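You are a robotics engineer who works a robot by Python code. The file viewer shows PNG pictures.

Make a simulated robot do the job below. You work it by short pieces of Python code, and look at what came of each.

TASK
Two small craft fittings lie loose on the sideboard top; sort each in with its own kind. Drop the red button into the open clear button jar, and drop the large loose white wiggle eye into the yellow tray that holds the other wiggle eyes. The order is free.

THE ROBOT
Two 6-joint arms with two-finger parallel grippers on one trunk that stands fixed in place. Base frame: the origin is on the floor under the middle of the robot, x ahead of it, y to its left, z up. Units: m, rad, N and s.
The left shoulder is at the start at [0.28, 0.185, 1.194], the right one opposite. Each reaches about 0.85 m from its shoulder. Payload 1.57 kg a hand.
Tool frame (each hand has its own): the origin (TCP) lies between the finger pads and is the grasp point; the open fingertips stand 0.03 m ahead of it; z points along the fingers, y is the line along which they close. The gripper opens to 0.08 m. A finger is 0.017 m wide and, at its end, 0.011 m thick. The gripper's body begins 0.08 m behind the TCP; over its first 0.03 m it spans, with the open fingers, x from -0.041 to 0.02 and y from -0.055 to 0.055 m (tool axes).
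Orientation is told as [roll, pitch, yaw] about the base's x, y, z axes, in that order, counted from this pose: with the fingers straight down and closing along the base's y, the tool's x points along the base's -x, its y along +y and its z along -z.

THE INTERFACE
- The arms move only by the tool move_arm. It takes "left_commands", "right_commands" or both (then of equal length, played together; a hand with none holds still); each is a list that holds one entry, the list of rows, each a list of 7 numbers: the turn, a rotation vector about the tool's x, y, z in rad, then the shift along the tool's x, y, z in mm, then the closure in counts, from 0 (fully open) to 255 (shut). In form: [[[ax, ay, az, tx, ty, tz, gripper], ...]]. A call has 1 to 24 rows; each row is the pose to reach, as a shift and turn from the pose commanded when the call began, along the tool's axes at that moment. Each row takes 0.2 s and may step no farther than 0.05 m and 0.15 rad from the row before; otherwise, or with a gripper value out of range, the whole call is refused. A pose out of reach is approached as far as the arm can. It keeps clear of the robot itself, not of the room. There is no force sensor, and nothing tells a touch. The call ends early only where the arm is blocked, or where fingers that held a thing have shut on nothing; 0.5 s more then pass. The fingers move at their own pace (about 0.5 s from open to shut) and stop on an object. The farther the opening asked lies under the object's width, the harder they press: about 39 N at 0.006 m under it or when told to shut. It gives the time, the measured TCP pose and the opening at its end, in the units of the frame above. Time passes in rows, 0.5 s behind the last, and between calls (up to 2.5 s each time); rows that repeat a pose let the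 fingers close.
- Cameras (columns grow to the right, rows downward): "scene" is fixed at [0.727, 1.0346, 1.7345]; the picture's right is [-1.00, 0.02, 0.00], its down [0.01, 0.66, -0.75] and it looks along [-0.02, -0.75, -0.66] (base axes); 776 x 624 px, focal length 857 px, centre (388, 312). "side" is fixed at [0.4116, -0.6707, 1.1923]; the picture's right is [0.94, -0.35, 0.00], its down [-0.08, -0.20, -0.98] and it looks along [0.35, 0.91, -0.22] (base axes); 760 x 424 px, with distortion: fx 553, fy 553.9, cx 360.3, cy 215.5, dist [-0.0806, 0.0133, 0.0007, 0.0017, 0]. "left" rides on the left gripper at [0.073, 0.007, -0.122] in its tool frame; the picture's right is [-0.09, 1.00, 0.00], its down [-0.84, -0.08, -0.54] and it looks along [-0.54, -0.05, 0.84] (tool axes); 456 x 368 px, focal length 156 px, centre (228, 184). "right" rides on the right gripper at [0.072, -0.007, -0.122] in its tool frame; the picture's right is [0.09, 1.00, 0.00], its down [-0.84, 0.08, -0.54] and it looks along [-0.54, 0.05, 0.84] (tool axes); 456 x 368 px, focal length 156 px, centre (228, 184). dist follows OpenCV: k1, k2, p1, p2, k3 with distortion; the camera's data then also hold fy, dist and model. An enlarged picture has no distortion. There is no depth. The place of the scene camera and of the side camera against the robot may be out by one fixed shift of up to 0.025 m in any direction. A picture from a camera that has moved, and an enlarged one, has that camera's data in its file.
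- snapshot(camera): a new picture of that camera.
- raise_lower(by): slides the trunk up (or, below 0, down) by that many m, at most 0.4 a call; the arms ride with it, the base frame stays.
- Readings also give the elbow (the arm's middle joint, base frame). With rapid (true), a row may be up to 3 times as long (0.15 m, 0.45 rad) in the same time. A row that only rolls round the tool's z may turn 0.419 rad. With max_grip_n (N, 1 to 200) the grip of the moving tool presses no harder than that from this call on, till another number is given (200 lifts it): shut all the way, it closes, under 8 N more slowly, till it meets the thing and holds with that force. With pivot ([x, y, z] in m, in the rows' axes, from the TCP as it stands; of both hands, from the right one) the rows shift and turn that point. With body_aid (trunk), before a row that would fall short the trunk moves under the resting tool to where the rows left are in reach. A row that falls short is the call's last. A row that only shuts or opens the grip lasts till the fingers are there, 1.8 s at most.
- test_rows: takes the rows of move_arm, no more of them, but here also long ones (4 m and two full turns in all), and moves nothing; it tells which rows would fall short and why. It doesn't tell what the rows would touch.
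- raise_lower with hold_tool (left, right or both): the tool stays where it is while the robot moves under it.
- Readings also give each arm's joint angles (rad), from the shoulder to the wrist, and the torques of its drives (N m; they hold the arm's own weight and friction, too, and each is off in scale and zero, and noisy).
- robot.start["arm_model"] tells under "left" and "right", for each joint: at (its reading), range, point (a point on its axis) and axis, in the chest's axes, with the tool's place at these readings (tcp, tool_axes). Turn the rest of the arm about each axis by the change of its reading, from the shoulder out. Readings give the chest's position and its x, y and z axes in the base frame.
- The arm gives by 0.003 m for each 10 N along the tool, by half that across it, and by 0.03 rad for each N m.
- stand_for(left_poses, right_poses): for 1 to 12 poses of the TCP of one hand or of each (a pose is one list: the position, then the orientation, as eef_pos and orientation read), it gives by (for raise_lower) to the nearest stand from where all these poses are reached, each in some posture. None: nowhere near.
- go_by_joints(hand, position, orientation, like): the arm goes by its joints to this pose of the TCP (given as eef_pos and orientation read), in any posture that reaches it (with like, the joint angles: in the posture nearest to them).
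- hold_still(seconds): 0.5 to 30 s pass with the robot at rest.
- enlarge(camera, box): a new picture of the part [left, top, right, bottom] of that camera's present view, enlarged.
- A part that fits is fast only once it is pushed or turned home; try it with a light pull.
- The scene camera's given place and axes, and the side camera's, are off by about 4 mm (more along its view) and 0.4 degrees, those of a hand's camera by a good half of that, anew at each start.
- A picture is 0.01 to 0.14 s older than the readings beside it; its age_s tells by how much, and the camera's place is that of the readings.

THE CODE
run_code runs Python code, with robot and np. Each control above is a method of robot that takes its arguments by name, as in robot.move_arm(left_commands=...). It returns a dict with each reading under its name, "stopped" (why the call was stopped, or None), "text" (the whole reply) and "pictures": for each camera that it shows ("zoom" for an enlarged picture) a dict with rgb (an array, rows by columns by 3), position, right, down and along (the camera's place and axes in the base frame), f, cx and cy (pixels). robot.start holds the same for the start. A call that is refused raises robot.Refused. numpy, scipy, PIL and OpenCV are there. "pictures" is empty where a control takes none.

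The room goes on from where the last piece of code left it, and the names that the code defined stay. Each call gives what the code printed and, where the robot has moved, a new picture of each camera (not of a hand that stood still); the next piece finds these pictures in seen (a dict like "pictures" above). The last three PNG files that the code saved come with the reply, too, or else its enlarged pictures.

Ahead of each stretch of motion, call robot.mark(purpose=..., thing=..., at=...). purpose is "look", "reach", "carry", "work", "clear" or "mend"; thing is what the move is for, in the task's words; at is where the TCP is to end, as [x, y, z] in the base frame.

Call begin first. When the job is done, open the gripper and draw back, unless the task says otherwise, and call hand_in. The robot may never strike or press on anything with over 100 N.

Request:
begin()

```text
The code runs in /workdir/runs/start0.
t: 0.0
left_eef_pos: [0.5252, 0.3096, 1.2772]
left_orientation: [-0.001, -0.001, 0.0]
left_width: 0.0801
left_joint angles: [0.471, -0.162, 0.0, 1.93, 0.0, 1.374, -0.471]
left_joint torques: [-0.24, -4.79, 0.28, -5.85, 0.0, 0.01, -0.02]
left_elbow: [0.2617, 0.1796, 1.5244]
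right_eef_pos: [0.5932, -0.1639, 1.1333]
right_orientation: [0.001, 0.0, 0.002]
right_width: 0.08
right_joint angles: [-0.065, 0.094, 0.0, 2.166, 0.0, 0.881, 0.065]
right_joint torques: [-0.01, -10.83, 0.01, -6.46, -0.02, 0.05, -0.04]
right_elbow: [0.3433, -0.1798, 1.5167]
trunk travel left (down, up): [-0.789, 0.201]
chest position: [0.281, -0.0001, 1.1946]
chest axes: [[1.0, 0.0, -0.0001], [0.0, 1.0, 0.0], [0.0001, 0.0, 1.0]]
at 0 s; pictures: scene, right, left, side
```

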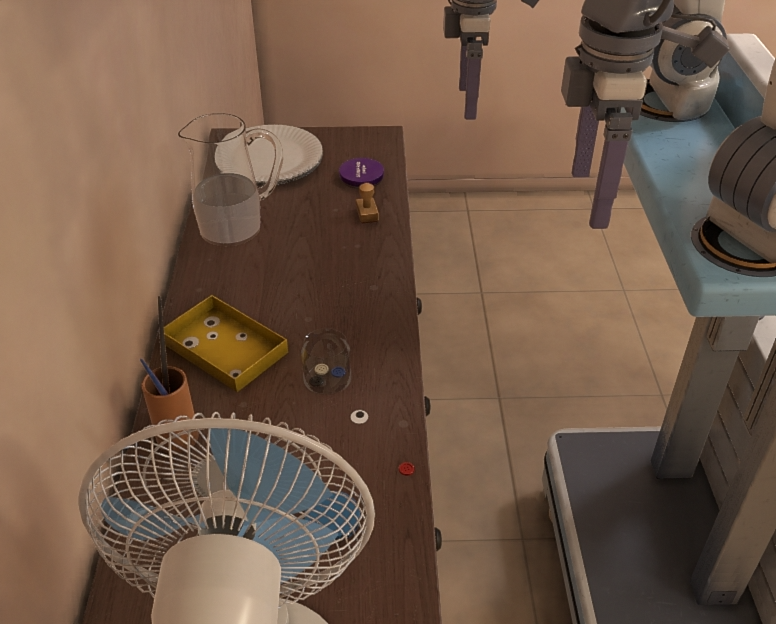

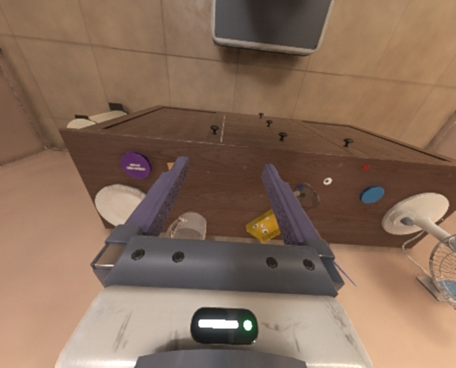

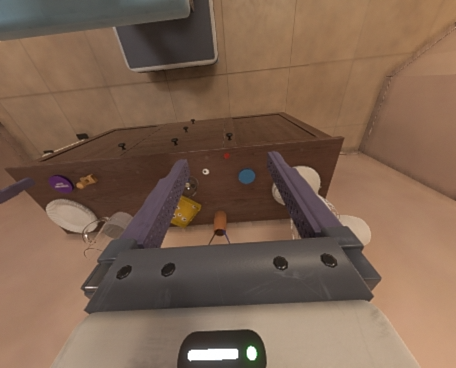

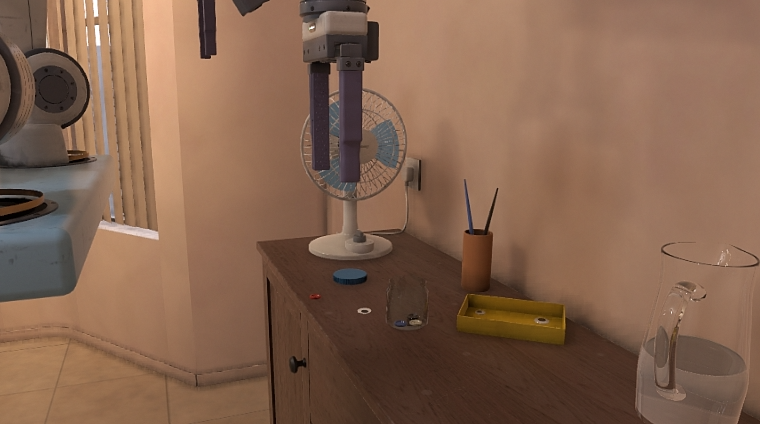

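```python
print(robot.start.keys())
for k,v in robot.start.items():
    if k not in('pictures',): print(k,v)
for c,p in robot.start['pictures'].items():
    print(c,{k:v for k,v in p.items() if k!='rgb'})
a=robot.enlarge(camera='scene',box=[280,320,440,490])
b=robot.enlarge(camera='side',box=[295,255,445,345])
print({k:v for k,v in a['pictures']['zoom'].items() if k!='rgb'})
print({k:v for k,v in b['pictures']['zoom'].items() if k!='rgb'})
```

```text
dict_keys(['stopped', 'text', 't', 'left_eef_pos', 'left_orientation', 'left_width', 'left_joint angles', 'left_joint torques', 'left_elbow', 'right_eef_pos', 'right_orientation', 'right_width', 'right_joint angles', 'right_joint torques', 'right_elbow', 'trunk travel left (down, up)', 'chest position', 'chest axes', 'pictures', 'arm_model'])
stopped None
text t: 0.0
left_eef_pos: [0.5252, 0.3096, 1.2772]
left_orientation: [-0.001, -0.001, 0.0]
left_width: 0.0801
left_joint angles: [0.471, -0.162, 0.0, 1.93, 0.0, 1.374, -0.471]
left_joint torques: [-0.24, -4.79, 0.28, -5.85, 0.0, 0.01, -0.02]
left_elbow: [0.2617, 0.1796, 1.5244]
right_eef_pos: [0.5932, -0.1639, 1.1333]
right_orientation: [0.001, 0.0, 0.002]
right_width: 0.08
right_joint angles: [-0.065, 0.094, 0.0, 2.166, 0.0, 0.881, 0.065]
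right_joint torques: [-0.01, -10.83, 0.01, -6.46, -0.02, 0.05, -0.04]
right_elbow: [0.3433, -0.1798, 1.5167]
trunk travel left (down, up): [-0.789, 0.201]
chest position: [0.281, -0.0001, 1.1946]
chest axes: [[1.0, 0.0, -0.0001], [0.0, 1.0, 0.0], [0.0001, 0.0, 1.0]]
t 0.0
left_eef_pos [0.5252, 0.3096, 1.2772]
left_orientation [-0.001, -0.001, 0.0]
left_width 0.0801
left_joint angles [0.471, -0.162, 0.0, 1.93, 0.0, 1.374, -0.471]
left_joint torques [-0.24, -4.79, 0.28, -5.85, 0.0, 0.01, -0.02]
left_elbow [0.2617, 0.1796, 1.5244]
right_eef_pos [0.5932, -0.1639, 1.1333]
right_orientation [0.001, 0.0, 0.002]
right_width 0.08
right_joint angles [-0.065, 0.094, 0.0, 2.166, 0.0, 0.881, 0.065]
right_joint torques [-0.01, -10.83, 0.01, -6.46, -0.02, 0.05, -0.04]
right_elbow [0.3433, -0.1798, 1.5167]
trunk travel left (down, up) [-0.789, 0.201]
chest position [0.281, -0.0001, 1.1946]
chest axes [[1.0, 0.0, -0.0001], [0.0, 1.0, 0.0], [0.0001, 0.0, 1.0]]
arm_model {'left': {'at': [0.47194, -0.16284, 0.0, 1.93051, -0.00017, 1.37392, -0.47194], 'range': [[-1.95477, 1.95477], [-0.31416, 2.70526], [0.0, 0.0], [0.03491, 2.56563], [-2.86234, 2.86234], [-2.00713, 2.00713], [-3.00197, 3.00197]], 'point': [[-0.0001, 0.185, -0.0999], [-0.0001, 0.185, 0.0001], [-0.0143, 0.1777, 0.0974], [-0.0164, 0.1767, 0.3301], [0.0713, 0.2214, 0.3467], [0.2443, 0.3098, 0.308], [0.2444, 0.3098, 0.238]], 'axis': [[-0.0001, 0.0, 1.0], [-0.4547, 0.8907, 0.0], [0.0, 0.0, 0.0], [-0.4547, 0.8907, 0.0], [-0.8735, -0.4459, 0.1955], [-0.4547, 0.8907, 0.0001], [-0.0001, -0.0001, 1.0]], 'slides': [False, False, False, False, False, False, False], 'tcp': [0.2444, 0.3098, 0.083], 'tool_axes': [[-1.0, 0.0, -0.0001], [0.0, 1.0, 0.0001], [0.0001, 0.0001, -1.0]]}, 'right': {'at': [-0.06458, 0.09425, 0.0, 2.16665, -0.00017, 0.88069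, 0.06458], 'range': [[-1.95477, 1.95477], [-0.31416, 2.70526], [0.0, 0.0], [0.03491, 2.56563], [-2.86234, 2.86234], [-2.00713, 2.00713], [-3.00197, 3.00197]], 'point': [[-0.0001, -0.185, -0.0999], [-0.0001, -0.185, 0.0001], [0.0092, -0.1844, 0.0983], [0.066, -0.1807, 0.3239], [0.1603, -0.1747, 0.2919], [0.3128, -0.1648, 0.1658], [0.3128, -0.1648, 0.0958]], 'axis': [[0.0001, 0.0, -1.0], [-0.0644, 0.9979, 0.0], [0.0, 0.0, 0.0], [-0.0644, 0.9979, 0.0], [0.7696, 0.0497, -0.6366], [-0.0645, 0.9979, -0.0001], [0.0, -0.0001, -1.0]], 'slides': [False, False, False, False, False, False, False], 'tcp': [0.3128, -0.1648, -0.0592], 'tool_axes': [[-1.0, 0.0, 0.0], [0.0, 1.0, -0.0001], [0.0, -0.0001, -1.0]]}}
scene {'position': array([0.727 , 1.0346, 1.7345]), 'right': array([-0.9998,  0.0218,  0.    ]), 'down': array([ 0.0143,  0.6559, -0.7547]), 'along': array([-0.0165, -0.7545, -0.6561]), 'f': 857.2, 'cx': 388.0, 'cy': 312.0, 'age_s': 0.037}
right {'position': array([ 0.52  , -0.1719,  1.2572]), 'right': array([-0.0933,  0.9957,  0.    ]), 'down': array([0.8369, 0.0784, 0.5418]), 'along': array([ 0.5394,  0.0505, -0.8406]), 'f': 156.4, 'cx': 228.0, 'cy': 184.0, 'age_s': 0.029}
left {'position': array([0.4522, 0.317 , 1.3988]), 'right': array([9.230e-02, 9.957e-01, 5.000e-04]), 'down': array([ 0.8359, -0.0778,  0.5433]), 'along': array([ 0.541 , -0.0497, -0.8396]), 'f': 156.4, 'cx': 228.0, 'cy': 184.0, 'age_s': 0.023}
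side {'position': array([ 0.4116, -0.6707,  1.1923]), 'right': array([ 0.9354, -0.3536,  0.    ]), 'down': array([-0.0769, -0.2033, -0.9761]), 'along': array([ 0.3452,  0.913 , -0.2173]), 'f': 553.0, 'cx': 360.3, 'cy': 215.5, 'fy': 553.9, 'dist': array([-0.0806,  0.0133,  0.0007,  0.0017,  0.    ]), 'model': 'radial', 'age_s': 0.025}
{'position': array([0.727 , 1.0346, 1.7345]), 'right': array([-0.9998,  0.0218,  0.    ]), 'down': array([ 0.0143,  0.6559, -0.7547]), 'along': array([-0.0165, -0.7545, -0.6561]), 'f': 3146.5, 'cx': 490.8, 'cy': -29.4, 'age_s': 0.037}
{'position': array([ 0.4116, -0.6707,  1.1923]), 'right': array([ 0.9354, -0.3536,  0.    ]), 'down': array([-0.0769, -0.2033, -0.9761]), 'along': array([ 0.3452,  0.913 , -0.2173]), 'f': 2574.5, 'cx': 334.9, 'cy': -183.6, 'age_s': 0.025}
at 0 s; pictures: 002_zoom.png, 003_zoom.png
```

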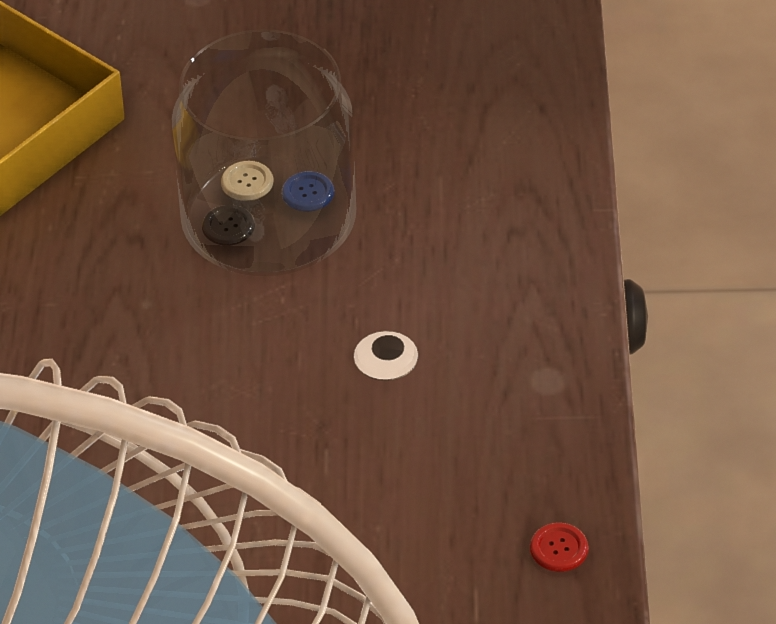

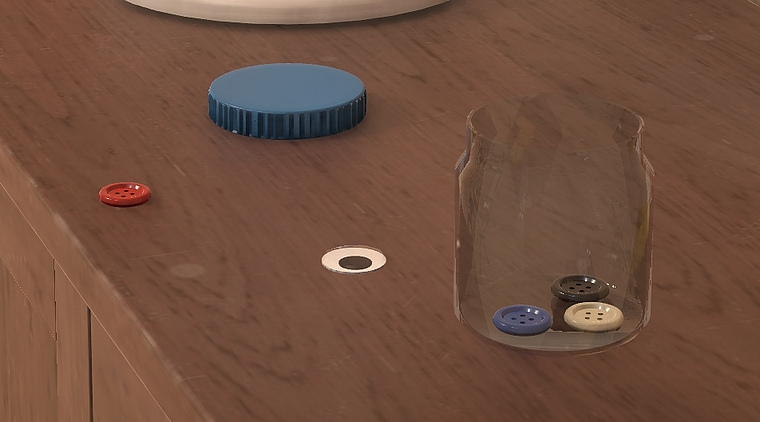

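```python
import cv2
from PIL import Image
from scipy.spatial.transform import Rotation as Rot
def ray(p,u,v):
    if 'dist' in p:
        K=np.array([[p['f'],0,p['cx']],[0,p['fy'],p['cy']],[0,0,1]])
        x,y=cv2.undistortPoints(np.array([[[u,v]]],float),K,np.array(p['dist']))[0,0]
    else:
        x=(u-p['cx'])/p['f'];y=(v-p['cy'])/p['f']
    d=np.array(p['along'])+x*np.array(p['right'])+y*np.array(p['down'])
    return np.array(p['position']),d/np.linalg.norm(d)
def tri(*rs):
    A=np.zeros((3,3));b=np.zeros(3)
    for o,d in rs:
        M=np.eye(3)-np.outer(d,d);A+=M;b+=M@o
    X=np.linalg.solve(A,b)
    return X,[round(float(np.linalg.norm(np.cross(X-o,d))),4) for o,d in rs]
def onz(r,z):
    o,d=r;return o+d*(z-o[2])/d[2]
def proj(p,X):
    d=np.array(X)-p['position'];z=d@p['along']
    return np.array([p['cx']+p['f']*(d@p['right'])/z,p['cy']+p['f']*(d@p['down'])/z])
np.set_printoptions(precision=4,suppress=True)
A=a['pictures']['zoom'];B=b['pictures']['zoom']
print('button',tri(ray(A,560,545),ray(B,125,192)))
print('eye',tri(ray(A,386,355),ray(B,354,260)))
print('blue btn',tri(ray(A,308,189),ray(B,522,317)))
print('cream btn',tri(ray(A,247,179),ray(B,594,315)))
print('jar rim',tri(ray(A,261,84),ray(B,555,120)))
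S=robot.start['pictures']
print('button from hands',tri(ray(S['left'],226,156),ray(S['right'],366,167.5)))
print('eye from hands',tri(ray(S['left'],206,171.5),ray(S['right'],327.5,181)))
c=robot.enlarge(camera='scene',box=[545,130,655,240])['pictures']['zoom']
d=robot.enlarge(camera='scene',box=[420,30,530,130])['pictures']['zoom']
e=robot.enlarge(camera='side',box=[270,120,400,195])['pictures']['zoom']
```

```text
button (array([0.6851, 0.2967, 0.8108]), [0.0002, 0.0002])
eye (array([0.7493, 0.1999, 0.809 ]), [0.0006, 0.0006])
blue btn (array([0.7813, 0.1141, 0.8157]), [0.001, 0.001])
cream btn (array([0.8067, 0.1073, 0.8153]), [0.001, 0.001])
jar rim (array([0.7974, 0.1242, 0.8848]), [0.0006, 0.0006])
button from hands (array([0.7009, 0.2864, 0.8092]), [0.0029, 0.0029])
eye from hands (array([0.7662, 0.1927, 0.8017]), [0.0019, 0.0019])
at 0 s; pictures: 004_zoom.png, 005_zoom.png, 006_zoom.png
```

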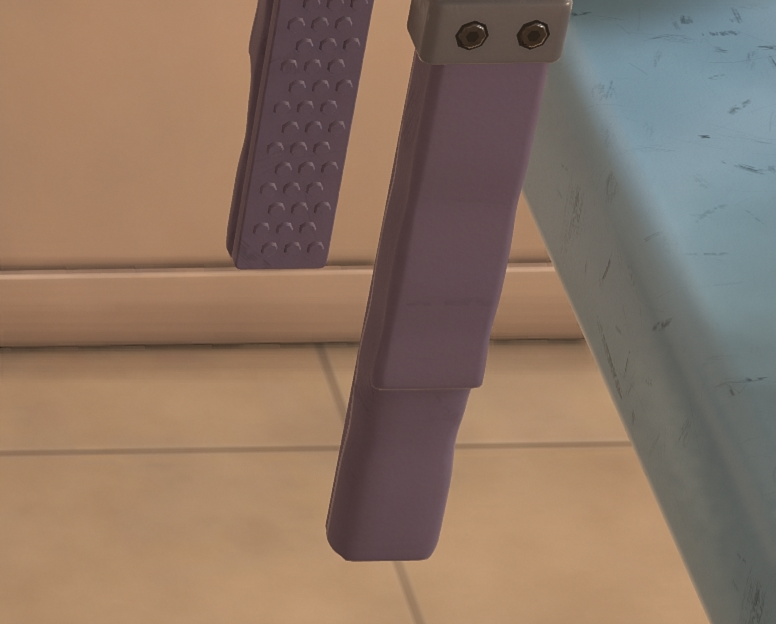

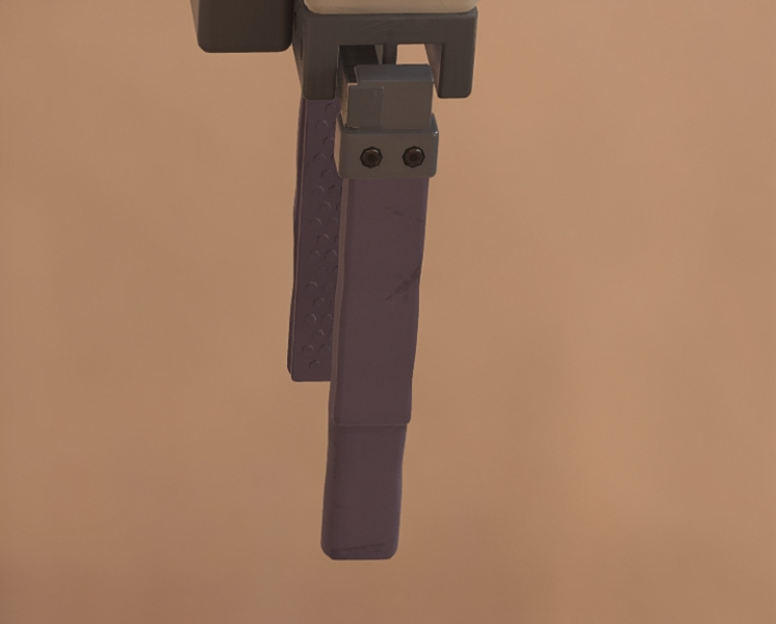

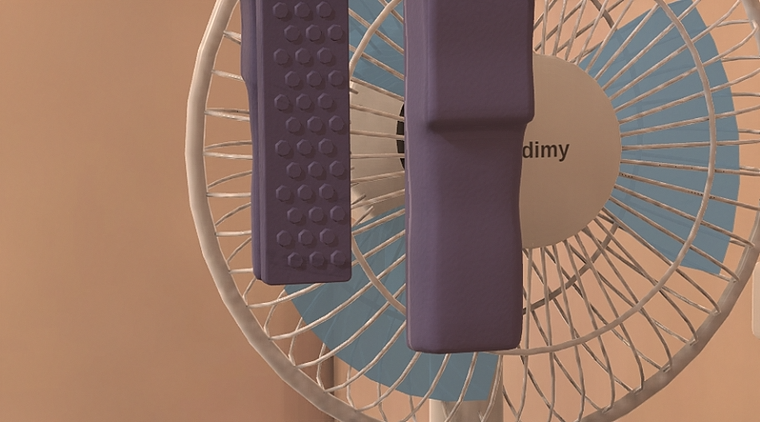

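```python
f=robot.enlarge(camera='side',box=[165,10,265,70])['pictures']['zoom']
for nm,p,X in [('c far',c,[0.5252,0.2696,1.2472]),('c near outer',c,[0.5252,0.3606,1.2472]),('d far',d,[0.5932+.0085,-0.2039,1.1033]),('d near outer',d,[0.5932,-0.1129,1.1033]),('e far',e,[0.5932,-0.1239,1.1033]),('e near',e,[0.5932,-0.2149,1.1033]),('f far',f,[0.5252,0.3496,1.2472]),('f near',f,[0.5252,0.2586,1.2472])]:
    print(nm,proj(p,X))
g=robot.enlarge(camera='left',box=[165,135,265,235])['pictures']['zoom']
h=robot.enlarge(camera='right',box=[280,140,390,230])['pictures']['zoom']
```

```text
c far [185.1352 293.0131]
c near outer [279.2788 580.9872]
d far [234.3037 422.0706]
d near outer [298.8345 599.0903]
e far [397.6826 332.5674]
e near [576.5911 413.4633]
f far [389.2789 361.567 ]
f near [431.7047 341.1407]
at 0 s; pictures: 007_zoom.png, 008_zoom.png, 009_zoom.png
```

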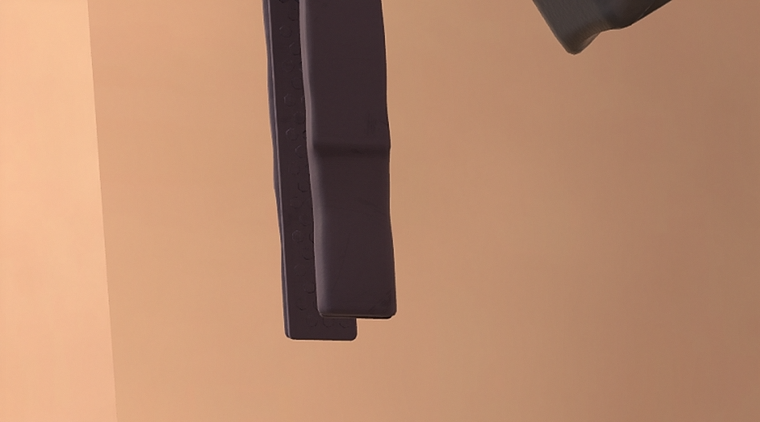

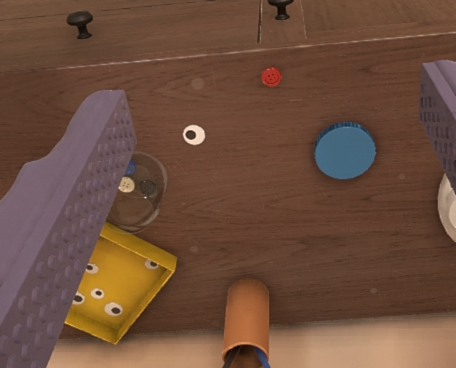

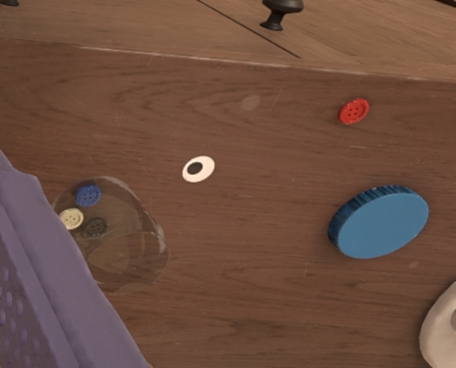

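```python
from scipy.optimize import least_squares
def adj(p,dt,dr):
    R=Rot.from_rotvec(dr).as_matrix()
    q=dict(p);q['position']=np.array(p['position'])+dt
    for k in('right','down','along'):q[k]=R@np.array(p[k])
    return q
known=[('scene',c,[0.5252,0.2696,1.2472],(281,268)),('scene',c,[0.5252,0.3606,1.2472],(387,561)),('scene',d,[0.5932+.0085,-0.2039,1.1033],(291,381)),('scene',d,[0.5932,-0.1129,1.1033],(362,559)),
('side',e,[0.5932,-0.1239,1.1033],(308,283)),('side',e,[0.5932,-0.2149,1.1033],(469,353)),('side',f,[0.5252,0.3496,1.2472],(322,338)),('side',f,[0.5252,0.2586,1.2472],(358,317))]
names=['button','eye','blue','cream','black','lid']
obs=[('scene',A,0,(560,545)),('side',B,0,(125,192)),('left',g,0,(271.5,77)),('right',h,0,(353.5,111)),
('scene',A,1,(386,355)),('side',B,1,(354,260)),('left',g,1,(194,135)),('right',h,1,(198.5,169)),
('scene',A,2,(308,189)),('side',B,2,(522,317)),('right',h,2,(89,195)),
('scene',A,3,(247,179)),('side',B,3,(594,315)),('right',h,3,(71,218)),('left',g,3,(126,185)),
('scene',A,4,(229,224)),('side',B,4,(580,286)),('right',h,4,(95,227)),('left',g,4,(148.5,188.5)),
('side',B,5,(287,87)),('left',g,5,(345,152.5)),('right',h,5,(382,225.5))]
cams=['scene','side','left','right']
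def unpack(x):
    sh=x[:3];P={}
    for i,k in enumerate(cams):
        P[k]=(x[3+6*i:6+6*i]+(sh if i<2 else 0),x[6+6*i:9+6*i])
    return P,x[27:].reshape(-1,3)
def res(x):
    P,X=unpack(x);r=[x[:3]/0.02]
    for i in range(4):
        s=1 if i<2 else .55
        r+= [x[3+6*i:6+6*i]/(0.003*s),x[6+6*i:9+6*i]/(0.005*s)]
    for k,p,Y,uv in known: r.append((proj(adj(p,*P[k]),Y)-uv)/4)
    for k,p,j,uv in obs: r.append((proj(adj(p,*P[k]),X[j])-uv)/(1.5 if k in('scene','side') else .7))
    return np.concatenate(r)
x0=np.r_[np.zeros(27),np.tile([.77,.2,.81],6)]
sol=least_squares(res,x0);P,X=unpack(sol.x)
print(sol.cost,P)
sd=np.sqrt(np.diag(np.linalg.inv(sol.jac.T@sol.jac)))[27:].reshape(-1,3)
for n,x,s in zip(names,X,sd):print(n,x,s)
z1=robot.enlarge(camera='side',box=[300,282,380,322])['pictures']['zoom']
z2=robot.enlarge(camera='scene',box=[130,280,310,420])['pictures']['zoom']
z3=robot.enlarge(camera='side',box=[440,270,590,355])['pictures']['zoom']
```

```text
13.69227973369179 {'scene': (array([ 0.0147, -0.0147, -0.0065]), array([ 0.0071, -0.0031, -0.0029])), 'side': (array([ 0.0136, -0.0117, -0.0103]), array([ 0.0041,  0.0013, -0.0015])), 'left': (array([ 0.0007,  0.0005, -0.0014]), array([ 0.0032,  0.0008, -0.0013])), 'right': (array([-0.0021, -0.0011, -0.0002]), array([-0.0011,  0.0026,  0.0025]))}
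button [0.7008 0.2911 0.802 ] [0.0012 0.0014 0.0014]
eye [0.7651 0.1941 0.7999] [0.0012 0.0014 0.0014]
blue [0.7967 0.1083 0.8057] [0.0012 0.0014 0.0013]
cream [0.8221 0.101  0.8055] [0.0012 0.0014 0.0014]
black [0.8292 0.1263 0.8054] [0.0012 0.0015 0.0014]
lid [0.7996 0.3687 0.8114] [0.0014 0.0017 0.0017]
at 0 s; pictures: 010_zoom.png, 011_zoom.png, 012_zoom.png
```

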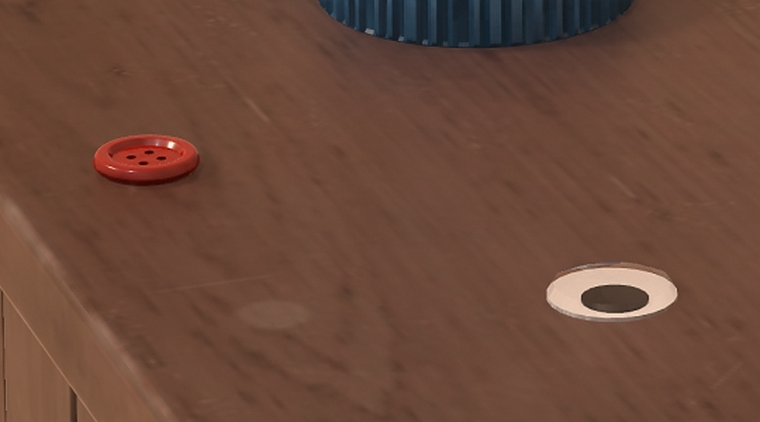

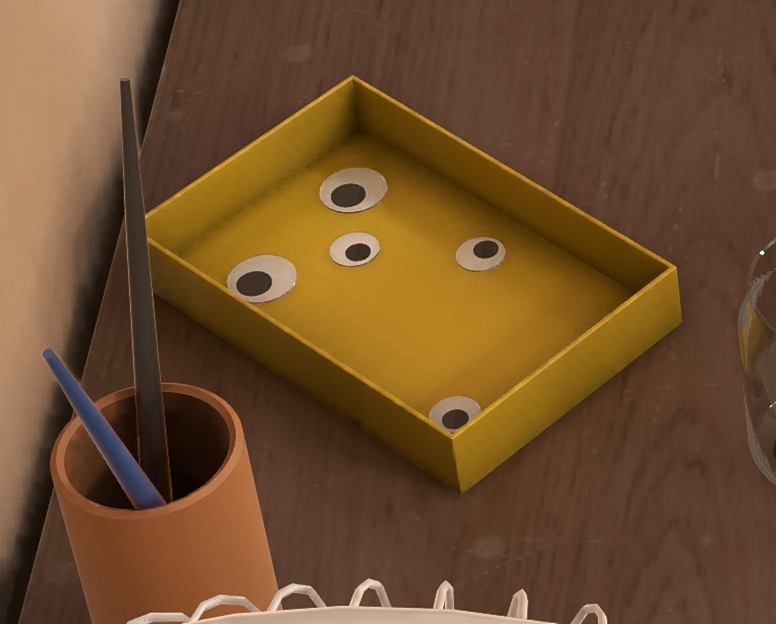

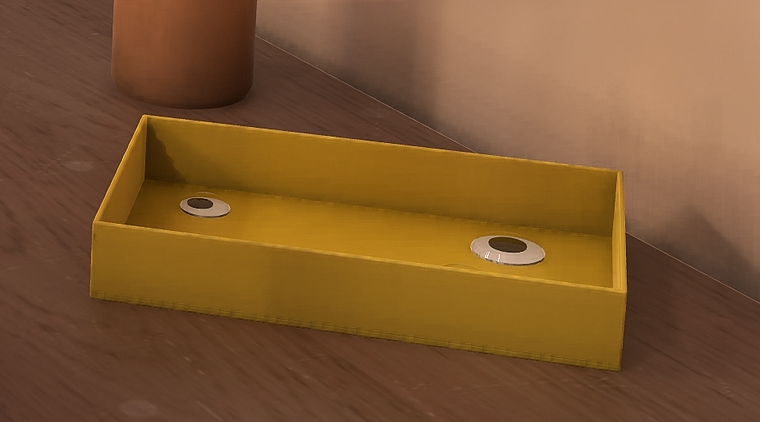

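```python
def sc(p):return adj(p,*P['scene'])
def sd_(p):return adj(p,*P['side'])
T=[]
for u,v in [((453,437),(145,116)),((677,267),(94,223)),((353,76),(627,291)),((142,219),(622,171)),((681,321),(90,296))]:
    t=tri(ray(sc(z2),*u),ray(sd_(z3),*v));print('tray',t);T.append(t[0])
print('tray c',np.mean(T[:4],0))
print('jar rim',tri(ray(sc(A),261,84),ray(sd_(B),555,120)))
for u in [(182,80),(341,84),(261,31),(261,138)]:print(onz(ray(sc(A),*u),0.875))
print('eye diam',[onz(ray(sc(A),*u),0.80) for u in [(354,355),(418,355)]])
print('btn diam',[onz(ray(sc(A),*u),0.801) for u in [(531,547),(589,547)]])
Sc=sc(S['scene']);Sd=sd_(S['side'])
print('cup',tri(ray(sc(z2),148,450),ray(Sd,478,233)))
print('brush1',tri(ray(sc(z2),125,80),ray(Sd,497.5,188)))
print('brush2',tri(ray(sc(z2),48,352),ray(Sd,465,179)))
print('fan hub',tri(ray(Sc,225,510),ray(Sd,360,146)))
for u in [(403,127),(440,620)]:print('edge',onz(ray(Sc,*u),0.798))
print(robot.stand_for(left_poses=[[0.70,0.291,0.83,0,0,0],[0.765,0.194,0.83,0,0,0],[0.812,0.118,0.92,0,0,0],[0.94,0.07,0.85,0,0,0],[0.94,0.07,0.94,0,0,0]]))
z4=robot.enlarge(camera='side',box=[370,268,445,338])['pictures']['zoom']
z5=robot.enlarge(camera='side',box=[348,302,380,320])['pictures']['zoom']
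z6=robot.enlarge(camera='side',box=[280,70,440,290])['pictures']['zoom']
```

```text
tray (array([0.9465, 0.1391, 0.8262]), [0.0004, 0.0004])
tray (array([0.8759, 0.0568, 0.826 ]), [0.0004, 0.0004])
tray (array([ 1.0052, -0.0526,  0.8259]), [0.0006, 0.0006])
tray (array([1.0712, 0.0267, 0.8274]), [0.0011, 0.0011])
tray (array([0.8762, 0.0573, 0.7994]), [0.0001, 0.0001])
tray c [0.9747 0.0425 0.8264]
jar rim (array([0.8128, 0.1178, 0.8752]), [0.0006, 0.0006])
[0.8436 0.1148 0.875 ]
[0.7808 0.1188 0.875 ]
[0.8133 0.087  0.875 ]
[0.8114 0.1483 0.875 ]
eye diam [array([0.7775, 0.194 , 0.8   ]), array([0.7524, 0.1947, 0.8   ])]
btn diam [array([0.7115, 0.2908, 0.801 ]), array([0.6901, 0.2914, 0.801 ])]
cup (array([1.0193, 0.2271, 0.9133]), [0.0003, 0.0003])
brush1 (array([1.019 , 0.1688, 1.0124]), [0.0007, 0.0007])
brush2 (array([1.0199, 0.285 , 1.0127]), [0.0009, 0.0009])
fan hub (array([0.8856, 0.5385, 1.0625]), [0.0022, 0.0022])
edge [ 0.6707 -0.6405  0.798 ]
edge [0.6711 0.5098 0.798 ]
{'stopped': None, 'text': 'by: None', 'by': None, 'pictures': {}}
at 0 s; pictures: scene, side, 014_zoom.png, 015_zoom.png, 016_zoom.png
```

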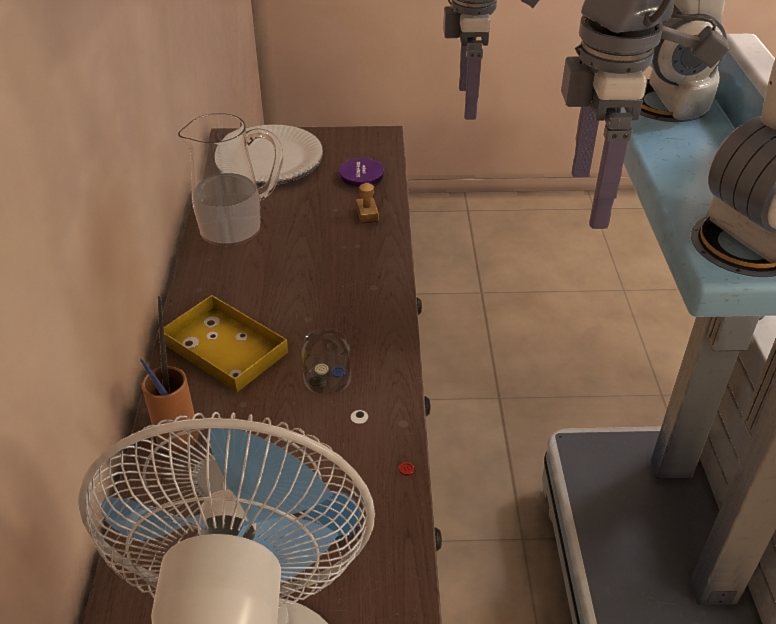

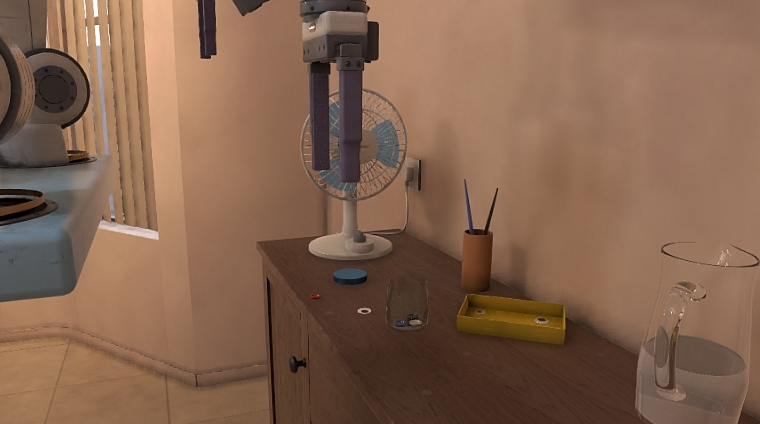

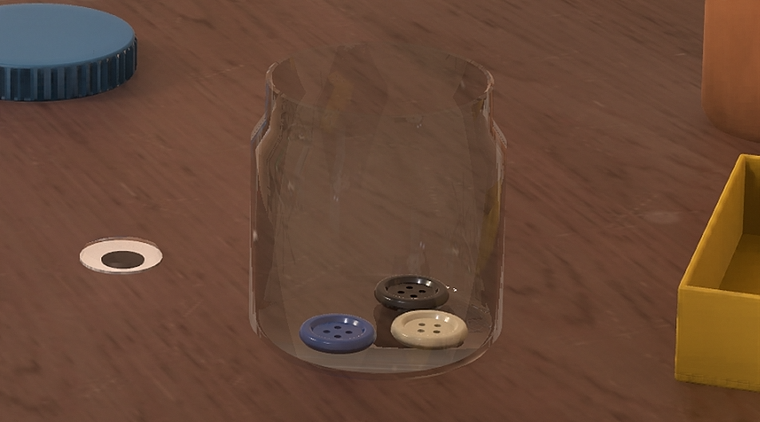

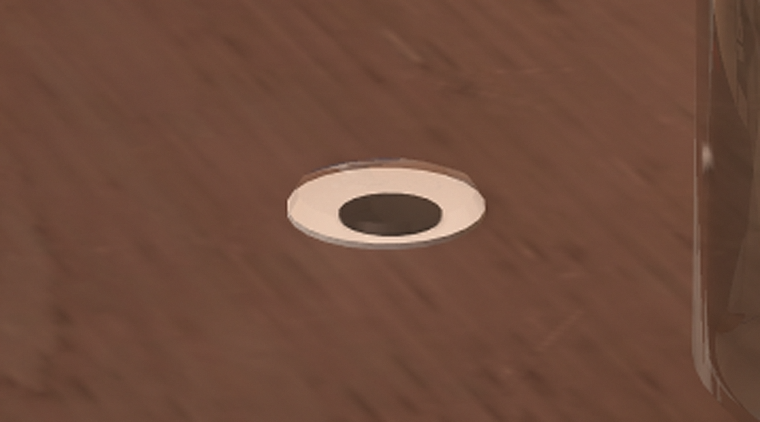

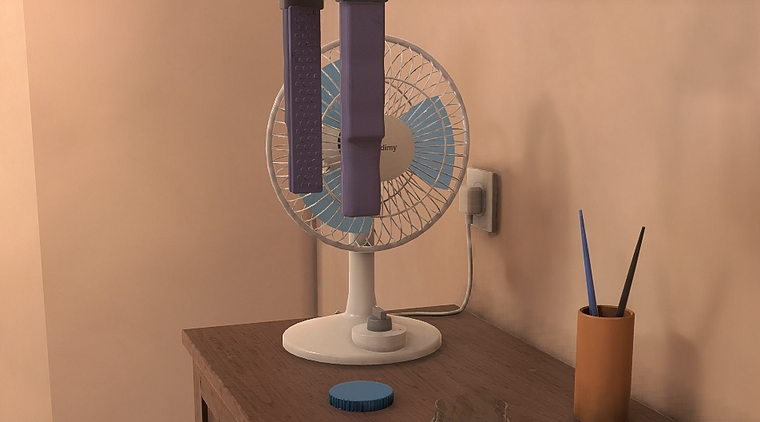

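```python
from scipy.interpolate import PchipInterpolator
R0=np.diag([-1.,1,-1])
def Rt(rpy):return Rot.from_euler('xyz',rpy).as_matrix()@R0
cur={'p':np.array([0.5253,0.3097,1.2774]),'o':np.zeros(3),'g':0.}
def cnt(w):return (0.08-w)/0.08*255
def torows(poses):
    Rc=Rt(cur['o']);rows=[]
    for p,o,g_ in poses:
        rv=Rot.from_matrix(Rc.T@Rt(o)).as_rotvec();t=Rc.T@(np.array(p)-cur['p'])*1000
        rows.append([*map(float,rv),*map(float,t),int(round(g_))])
    return rows
def path(wps,n,start=None):
    s0=start or (cur['p'],cur['o'],cur['g'])
    W=np.array([np.r_[p,o,g_] for p,o,g_ in [s0]+wps])
    dl=np.maximum(np.linalg.norm(np.diff(W[:,:3],axis=0),axis=1),np.linalg.norm(np.diff(W[:,3:6],axis=0),axis=1)/3)+1e-6
    s=np.r_[0,np.cumsum(dl)];F=PchipInterpolator(s/s[-1],W)
    v=np.minimum(1,np.minimum(np.arange(n)+.7,n-np.arange(n)-.5)/min(3,n/2));u=np.cumsum(v)/v.sum()
    return [(w[:3],w[3:6],w[6]) for w in F(np.minimum(u,1))]
def go(poses,**kw):
    r=robot.move_arm(left_commands=[torows(poses)],**kw)
    cur['p'],cur['o'],cur['g']=np.array(poses[-1][0]),np.array(poses[-1][1]),poses[-1][2]
    print(r['stopped'],{k:r[k] for k in('t','left_eef_pos','left_orientation','left_width','left_joint angles','left_joint torques','chest position')})
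    return r
ps=path([([0.665,0.295,1.0],[0,0,0],cnt(0.052)),([0.7008,0.2911,0.86],[0,0,0],cnt(0.044))],13)
print(robot.test_rows(left_commands=[torows(ps)])['text'])
robot.mark(purpose='reach',thing='red button',at=[0.7008,0.2911,0.83])
r=go(ps)
h1=robot.enlarge(camera='left',box=[168,110,288,206])['pictures']['zoom']
s1=robot.enlarge(camera='side',box=[270,260,360,310])['pictures']['zoom']
c1=robot.enlarge(camera='scene',box=[355,405,465,495])['pictures']['zoom']
```

```text
every row is in reach
None {'t': 3.2, 'left_eef_pos': [0.7004, 0.293, 0.8583], 'left_orientation': [-0.006, 0.004, 0.0], 'left_width': 0.044, 'left_joint angles': [0.253, 0.998, 0.0, 1.772, 0.007, 0.375, -0.258], 'left_joint torques': [-0.09, -15.45, 0.33, -3.21, -0.01, -0.08, -0.06], 'chest position': [0.281, -0.0001, 1.1946]}
at 3 s; pictures: scene, left, side, 020_zoom.png, 021_zoom.png, 022_zoom.png
```

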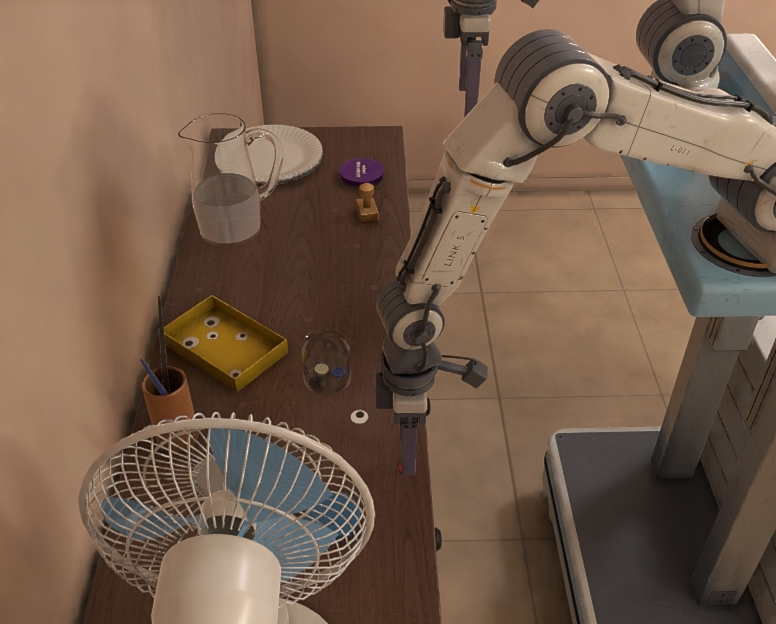

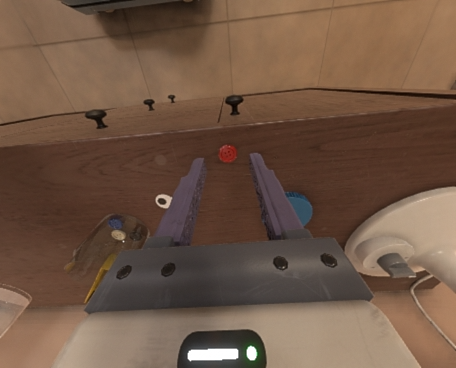

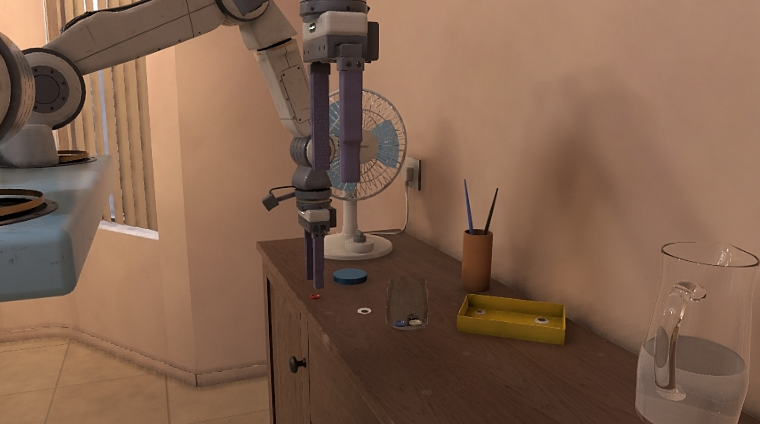

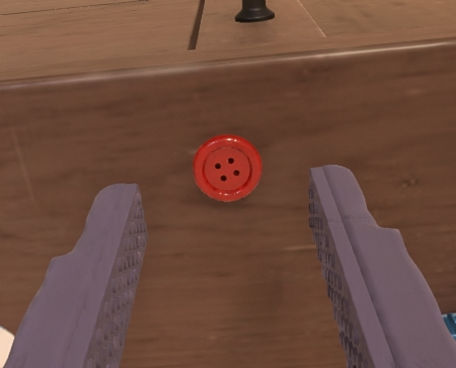

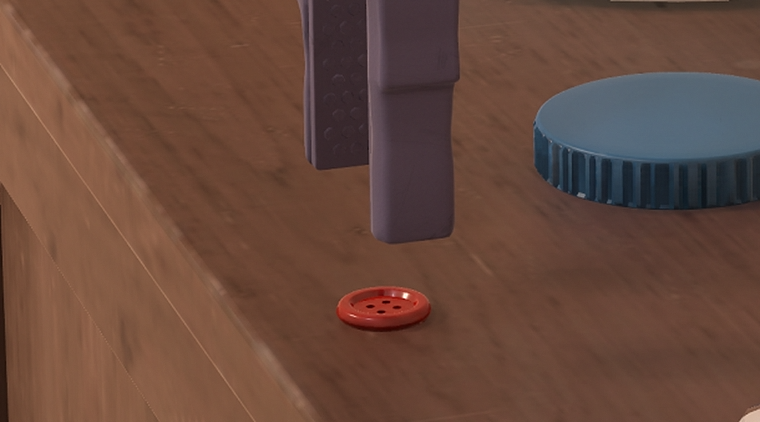

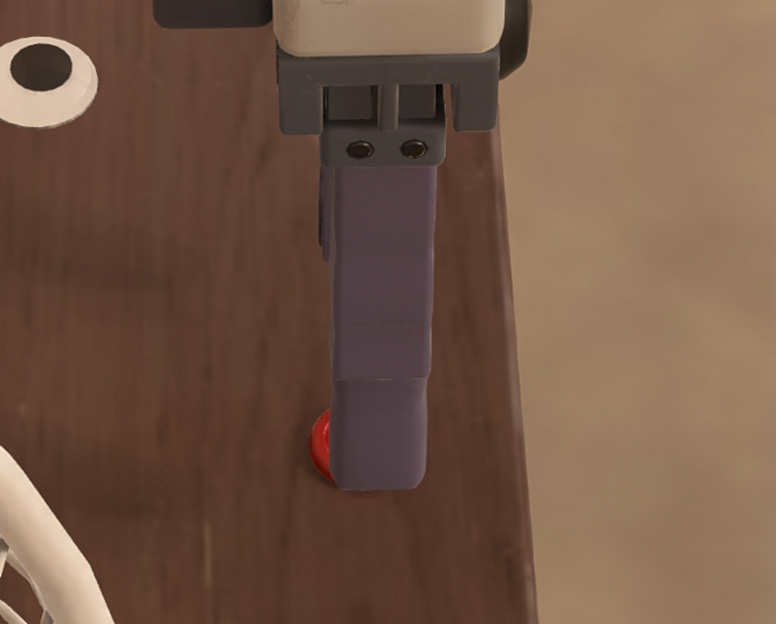

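```python
q=robot.snapshot(camera='left');print(q['text']);print({k:v for k,v in q['pictures']['left'].items() if k!='rgb'})
print({k:v for k,v in h1.items() if k!='rgb'})
print({k:v for k,v in r['pictures']['left'].items() if k!='rgb'})
h1=robot.enlarge(camera='left',box=[188,125,268,189])['pictures']['zoom']
s1=robot.enlarge(camera='side',box=[270,260,360,310])['pictures']['zoom']
c1=robot.enlarge(camera='scene',box=[355,405,465,495])['pictures']['zoom']
```

```text
taken
{'position': array([0.6273, 0.2996, 0.9814]), 'right': array([ 0.0913,  0.9958, -0.0031]), 'down': array([ 0.8387, -0.0753,  0.5394]), 'along': array([ 0.5369, -0.0518, -0.8421]), 'f': 156.4, 'cx': 228.0, 'cy': 184.0, 'age_s': 0.034}
{'position': array([0.6273, 0.2996, 0.9814]), 'right': array([ 0.0913,  0.9958, -0.0031]), 'down': array([ 0.8387, -0.0753,  0.5394]), 'along': array([ 0.5369, -0.0518, -0.8421]), 'f': 594.2, 'cx': 228.0, 'cy': 282.8, 'age_s': 0.034}
Traceback (most recent call last):
  File "code7", line 4, in <module>
    print({k:v for k,v in r['pictures']['left'].items() if k!='rgb'})
                          ~~~~~~~~~~~~~^^^^^^^^
KeyError: 'left'
at 3 s; pictures: none, as the robot has not moved
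```

```python
print(r['text'])
h1=robot.enlarge(camera='left',box=[188,125,268,189])['pictures']['zoom']
s1=robot.enlarge(camera='side',box=[270,260,360,310])['pictures']['zoom']
c1=robot.enlarge(camera='scene',box=[355,405,465,495])['pictures']['zoom']
def tool(r):return np.array(r['left_eef_pos']),Rt(r['left_orientation'])
p1,R1=tool(r)
p0_,R0_=tool(robot.start)
for p,R,cam in[(p0_,R0_,S['left']),(p1,R1,h1)]:
    print(R.T@(cam['position']-p),R.T@cam['along'],R.T@cam['right'])
def hl(p):return adj(p,*P['left'])
print('btn pred',proj(hl(h1),X[0]),proj(sd_(s1),X[0]),proj(sc(c1),X[0]))
for nm,t in [('+y in',[0,.022,.03]),('+y out',[0,.033,.03]),('-y in',[0,-.022,.03]),('-y out',[0,-.033,.03]),('+y in corner',[.0085,.022,.03]),('-y in corner',[.0085,-.022,.03])]:
    Y=p1+R1@t;print(nm,proj(hl(h1),Y),proj(sd_(s1),Y),proj(sc(c1),Y))
```

```text
t: 3.2
left_eef_pos: [0.7004, 0.293, 0.8583]
left_orientation: [-0.006, 0.004, 0.0]
left_width: 0.044
left_joint angles: [0.253, 0.998, 0.0, 1.772, 0.007, 0.375, -0.258]
left_joint torques: [-0.09, -15.45, 0.33, -3.21, -0.01, -0.08, -0.06]
left_elbow: [0.5674, 0.2604, 1.3413]
right_eef_pos: [0.5933, -0.1639, 1.1332]
right_orientation: [0.001, 0.0, 0.002]
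right_width: 0.08
right_joint angles: [-0.065, 0.094, 0.0, 2.166, 0.0, 0.88, 0.065]
right_joint torques: [-0.1, -10.09, 0.0, -6.72, -0.01, 0.08, -0.03]
right_elbow: [0.3433, -0.1798, 1.5167]
left joints allow a turn about the tool's z of: [2.793, -3.142]
trunk travel left (down, up): [-0.789, 0.201]
chest position: [0.281, -0.0001, 1.1946]
chest axes: [[1.0, 0.0, -0.0001], [0.0, 1.0, 0.0], [0.0001, 0.0, 1.0]]
[ 0.0729  0.0073 -0.1217] [-0.5402 -0.0489  0.8402] [-0.0923  0.9957 -0.0014]
[ 0.0736  0.0059 -0.1228] [-0.5403 -0.0468  0.8402] [-0.0913  0.9958 -0.0032]
btn pred [217.4137 177.8165] [383.6336 304.2239] [366.2344 441.0596]
+y in [342.521  218.2926] [350.5674 164.819 ] [375.9787 454.0875]
+y out [401.8731 213.1135] [337.7849 150.8454] [378.459  501.1465]
-y in [108.593  238.7057] [404.1666 223.413 ] [366.4095 272.5231]
-y out [ 50.9659 243.7343] [418.2199 238.7758] [364.1014 228.7294]
+y in corner [341.4273 175.5934] [315.3177 169.008 ] [420.8697 453.0053]
-y in corner [100.9437 197.0945] [367.7034 227.9307] [410.0287 271.4903]
at 3 s; pictures: 025_zoom.png, 026_zoom.png, 027_zoom.png
```

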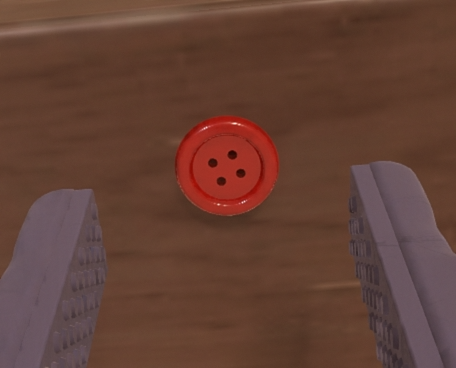

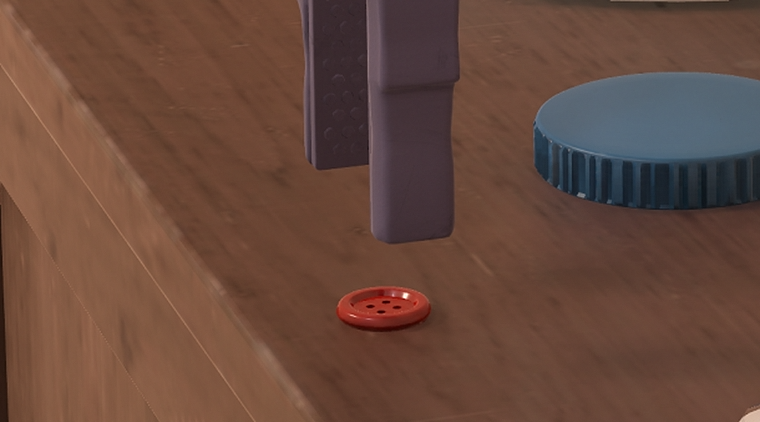

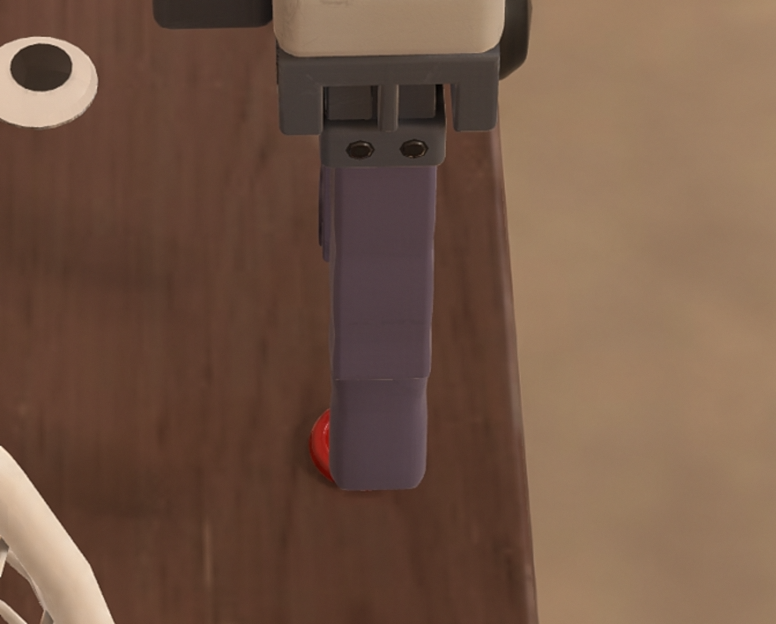

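```python
def camR(c):return np.array([c['right'],c['down'],c['along']]).T
offp=R0_.T@(S['left']['position']-p0_);offR=R0_.T@camR(S['left'])
def tcp_from(c):
    R=camR(c)@offR.T;U,_,V=np.linalg.svd(R);R=U@V
    return c['position']-R@offp,R
p1,R1=tcp_from(h1);print(p1,Rot.from_matrix(R1@R0).as_euler('xyz'))
known2=[('left',h1,p1+R1@[.0085,0,.03],(222.5,177.5)),('side',s1,p1+R1@[.0085,.023,.03],(313,170)),('side',s1,p1+R1@[0,-.033,.03],(418,240.5)),('scene',c1,p1+R1@[0,.033,.03],(379,490))]
obs2=[('left',h1,0,(227.5,166)),('side',s1,0,(384,306))]
def res2(x):
    P,X=unpack(x);r=[res(x)]
    for k,p,Y,uv in known2: r.append((proj(adj(p,*P[k]),Y)-uv)/2)
    for k,p,j,uv in obs2: r.append((proj(adj(p,*P[k]),X[j])-uv)/1.5)
    return np.concatenate(r)
sol=least_squares(res2,sol.x);P,X=unpack(sol.x);print(sol.cost,P)
sdv=np.sqrt(np.diag(np.linalg.inv(sol.jac.T@sol.jac)))[27:].reshape(-1,3)
for n,x,s in zip(names,X,sdv):print(n,x,s)
print(sol.fun[-12:])
print('stain',tri(ray(sc(A),547,381),ray(sd_(z1),272,314),ray(adj(h,*P['right']),250,103)))
print('tray foot',tri(ray(sc(z2),681,321),ray(sd_(z3),90,296)))
print('eye',tri(ray(sc(A),386,355),ray(sd_(z5),386,206)))
print('btn mid',tri(ray(sc(A),560,547),ray(sd_(s1),384,309),ray(hl(h1),227.5,166)))
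```

```text
[0.6997 0.2919 0.8595] [-0.0041  0.004   0.001 ]
20.437676394575412 {'scene': (array([ 0.0153, -0.0138, -0.0067]), array([ 0.0067, -0.0016, -0.0025])), 'side': (array([ 0.0146, -0.0101, -0.0112]), array([ 0.0054,  0.0018, -0.0008])), 'left': (array([ 0.0028, -0.0016, -0.0009]), array([0.0066, 0.0038, 0.0002])), 'right': (array([-0.0022, -0.0004, -0.0001]), array([-0.0006,  0.0025,  0.0031]))}
button [0.7003 0.2919 0.8024] [0.0003 0.0004 0.0004]
eye [0.7647 0.195  0.8005] [0.0004 0.0006 0.0006]
blue [0.7963 0.1093 0.8063] [0.0005 0.0006 0.0006]
cream [0.8216 0.102  0.806 ] [0.0005 0.0006 0.0006]
black [0.8287 0.1273 0.8059] [0.0005 0.0006 0.0006]
lid [0.7989 0.369  0.8125] [0.0007 0.001  0.0009]
[-0.3669 -0.6996  0.7884 -0.6893  0.5321 -0.2166  0.2134  0.2421 -0.2848
  1.3094 -0.7594 -0.0482]
stain (array([0.702 , 0.2096, 0.7998]), [0.0001, 0.0007, 0.0008])
tray foot (array([0.8757, 0.0585, 0.7999]), [0.0001, 0.0001])
eye (array([0.7645, 0.1951, 0.8003]), [0.0, 0.0])
btn mid (array([0.7004, 0.292 , 0.8016]), [0.0001, 0.0003, 0.0002])
at 3 s; pictures: none, as the robot has not moved
```

```python
def lin(p,o,g_,fr):
    return [(cur['p']+(np.array(p)-cur['p'])*u,cur['o']+(np.array(o)-cur['o'])*u,cur['g']+(g_-cur['g'])*u) for u in fr]
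r=go(lin([0.7011,0.2915,0.8308],[0,0,0],cnt(0.036),[.3,.62,.87,1]),max_grip_n=14)
h2=robot.enlarge(camera='left',box=[188,130,268,194])['pictures']['zoom']
s2=robot.enlarge(camera='side',box=[280,272,350,311])['pictures']['zoom']
p,R=tcp_from(h2);print(p,Rot.from_matrix(R@R0).as_euler('xyz'))
```

```text
None {'t': 4.6, 'left_eef_pos': [0.7012, 0.292, 0.8309], 'left_orientation': [-0.006, 0.004, 0.0], 'left_width': 0.037, 'left_joint angles': [0.25, 1.075, 0.0, 1.731, 0.007, 0.339, -0.257], 'left_joint torques': [-0.18, -15.53, 0.3, -3.01, 0.02, -0.05, -0.09], 'chest position': [0.281, -0.0001, 1.1946]}
[0.7015 0.2922 0.8311] [-0.004   0.0038  0.0001]
at 5 s; pictures: scene, left, side, 029_zoom.png, 030_zoom.png
```

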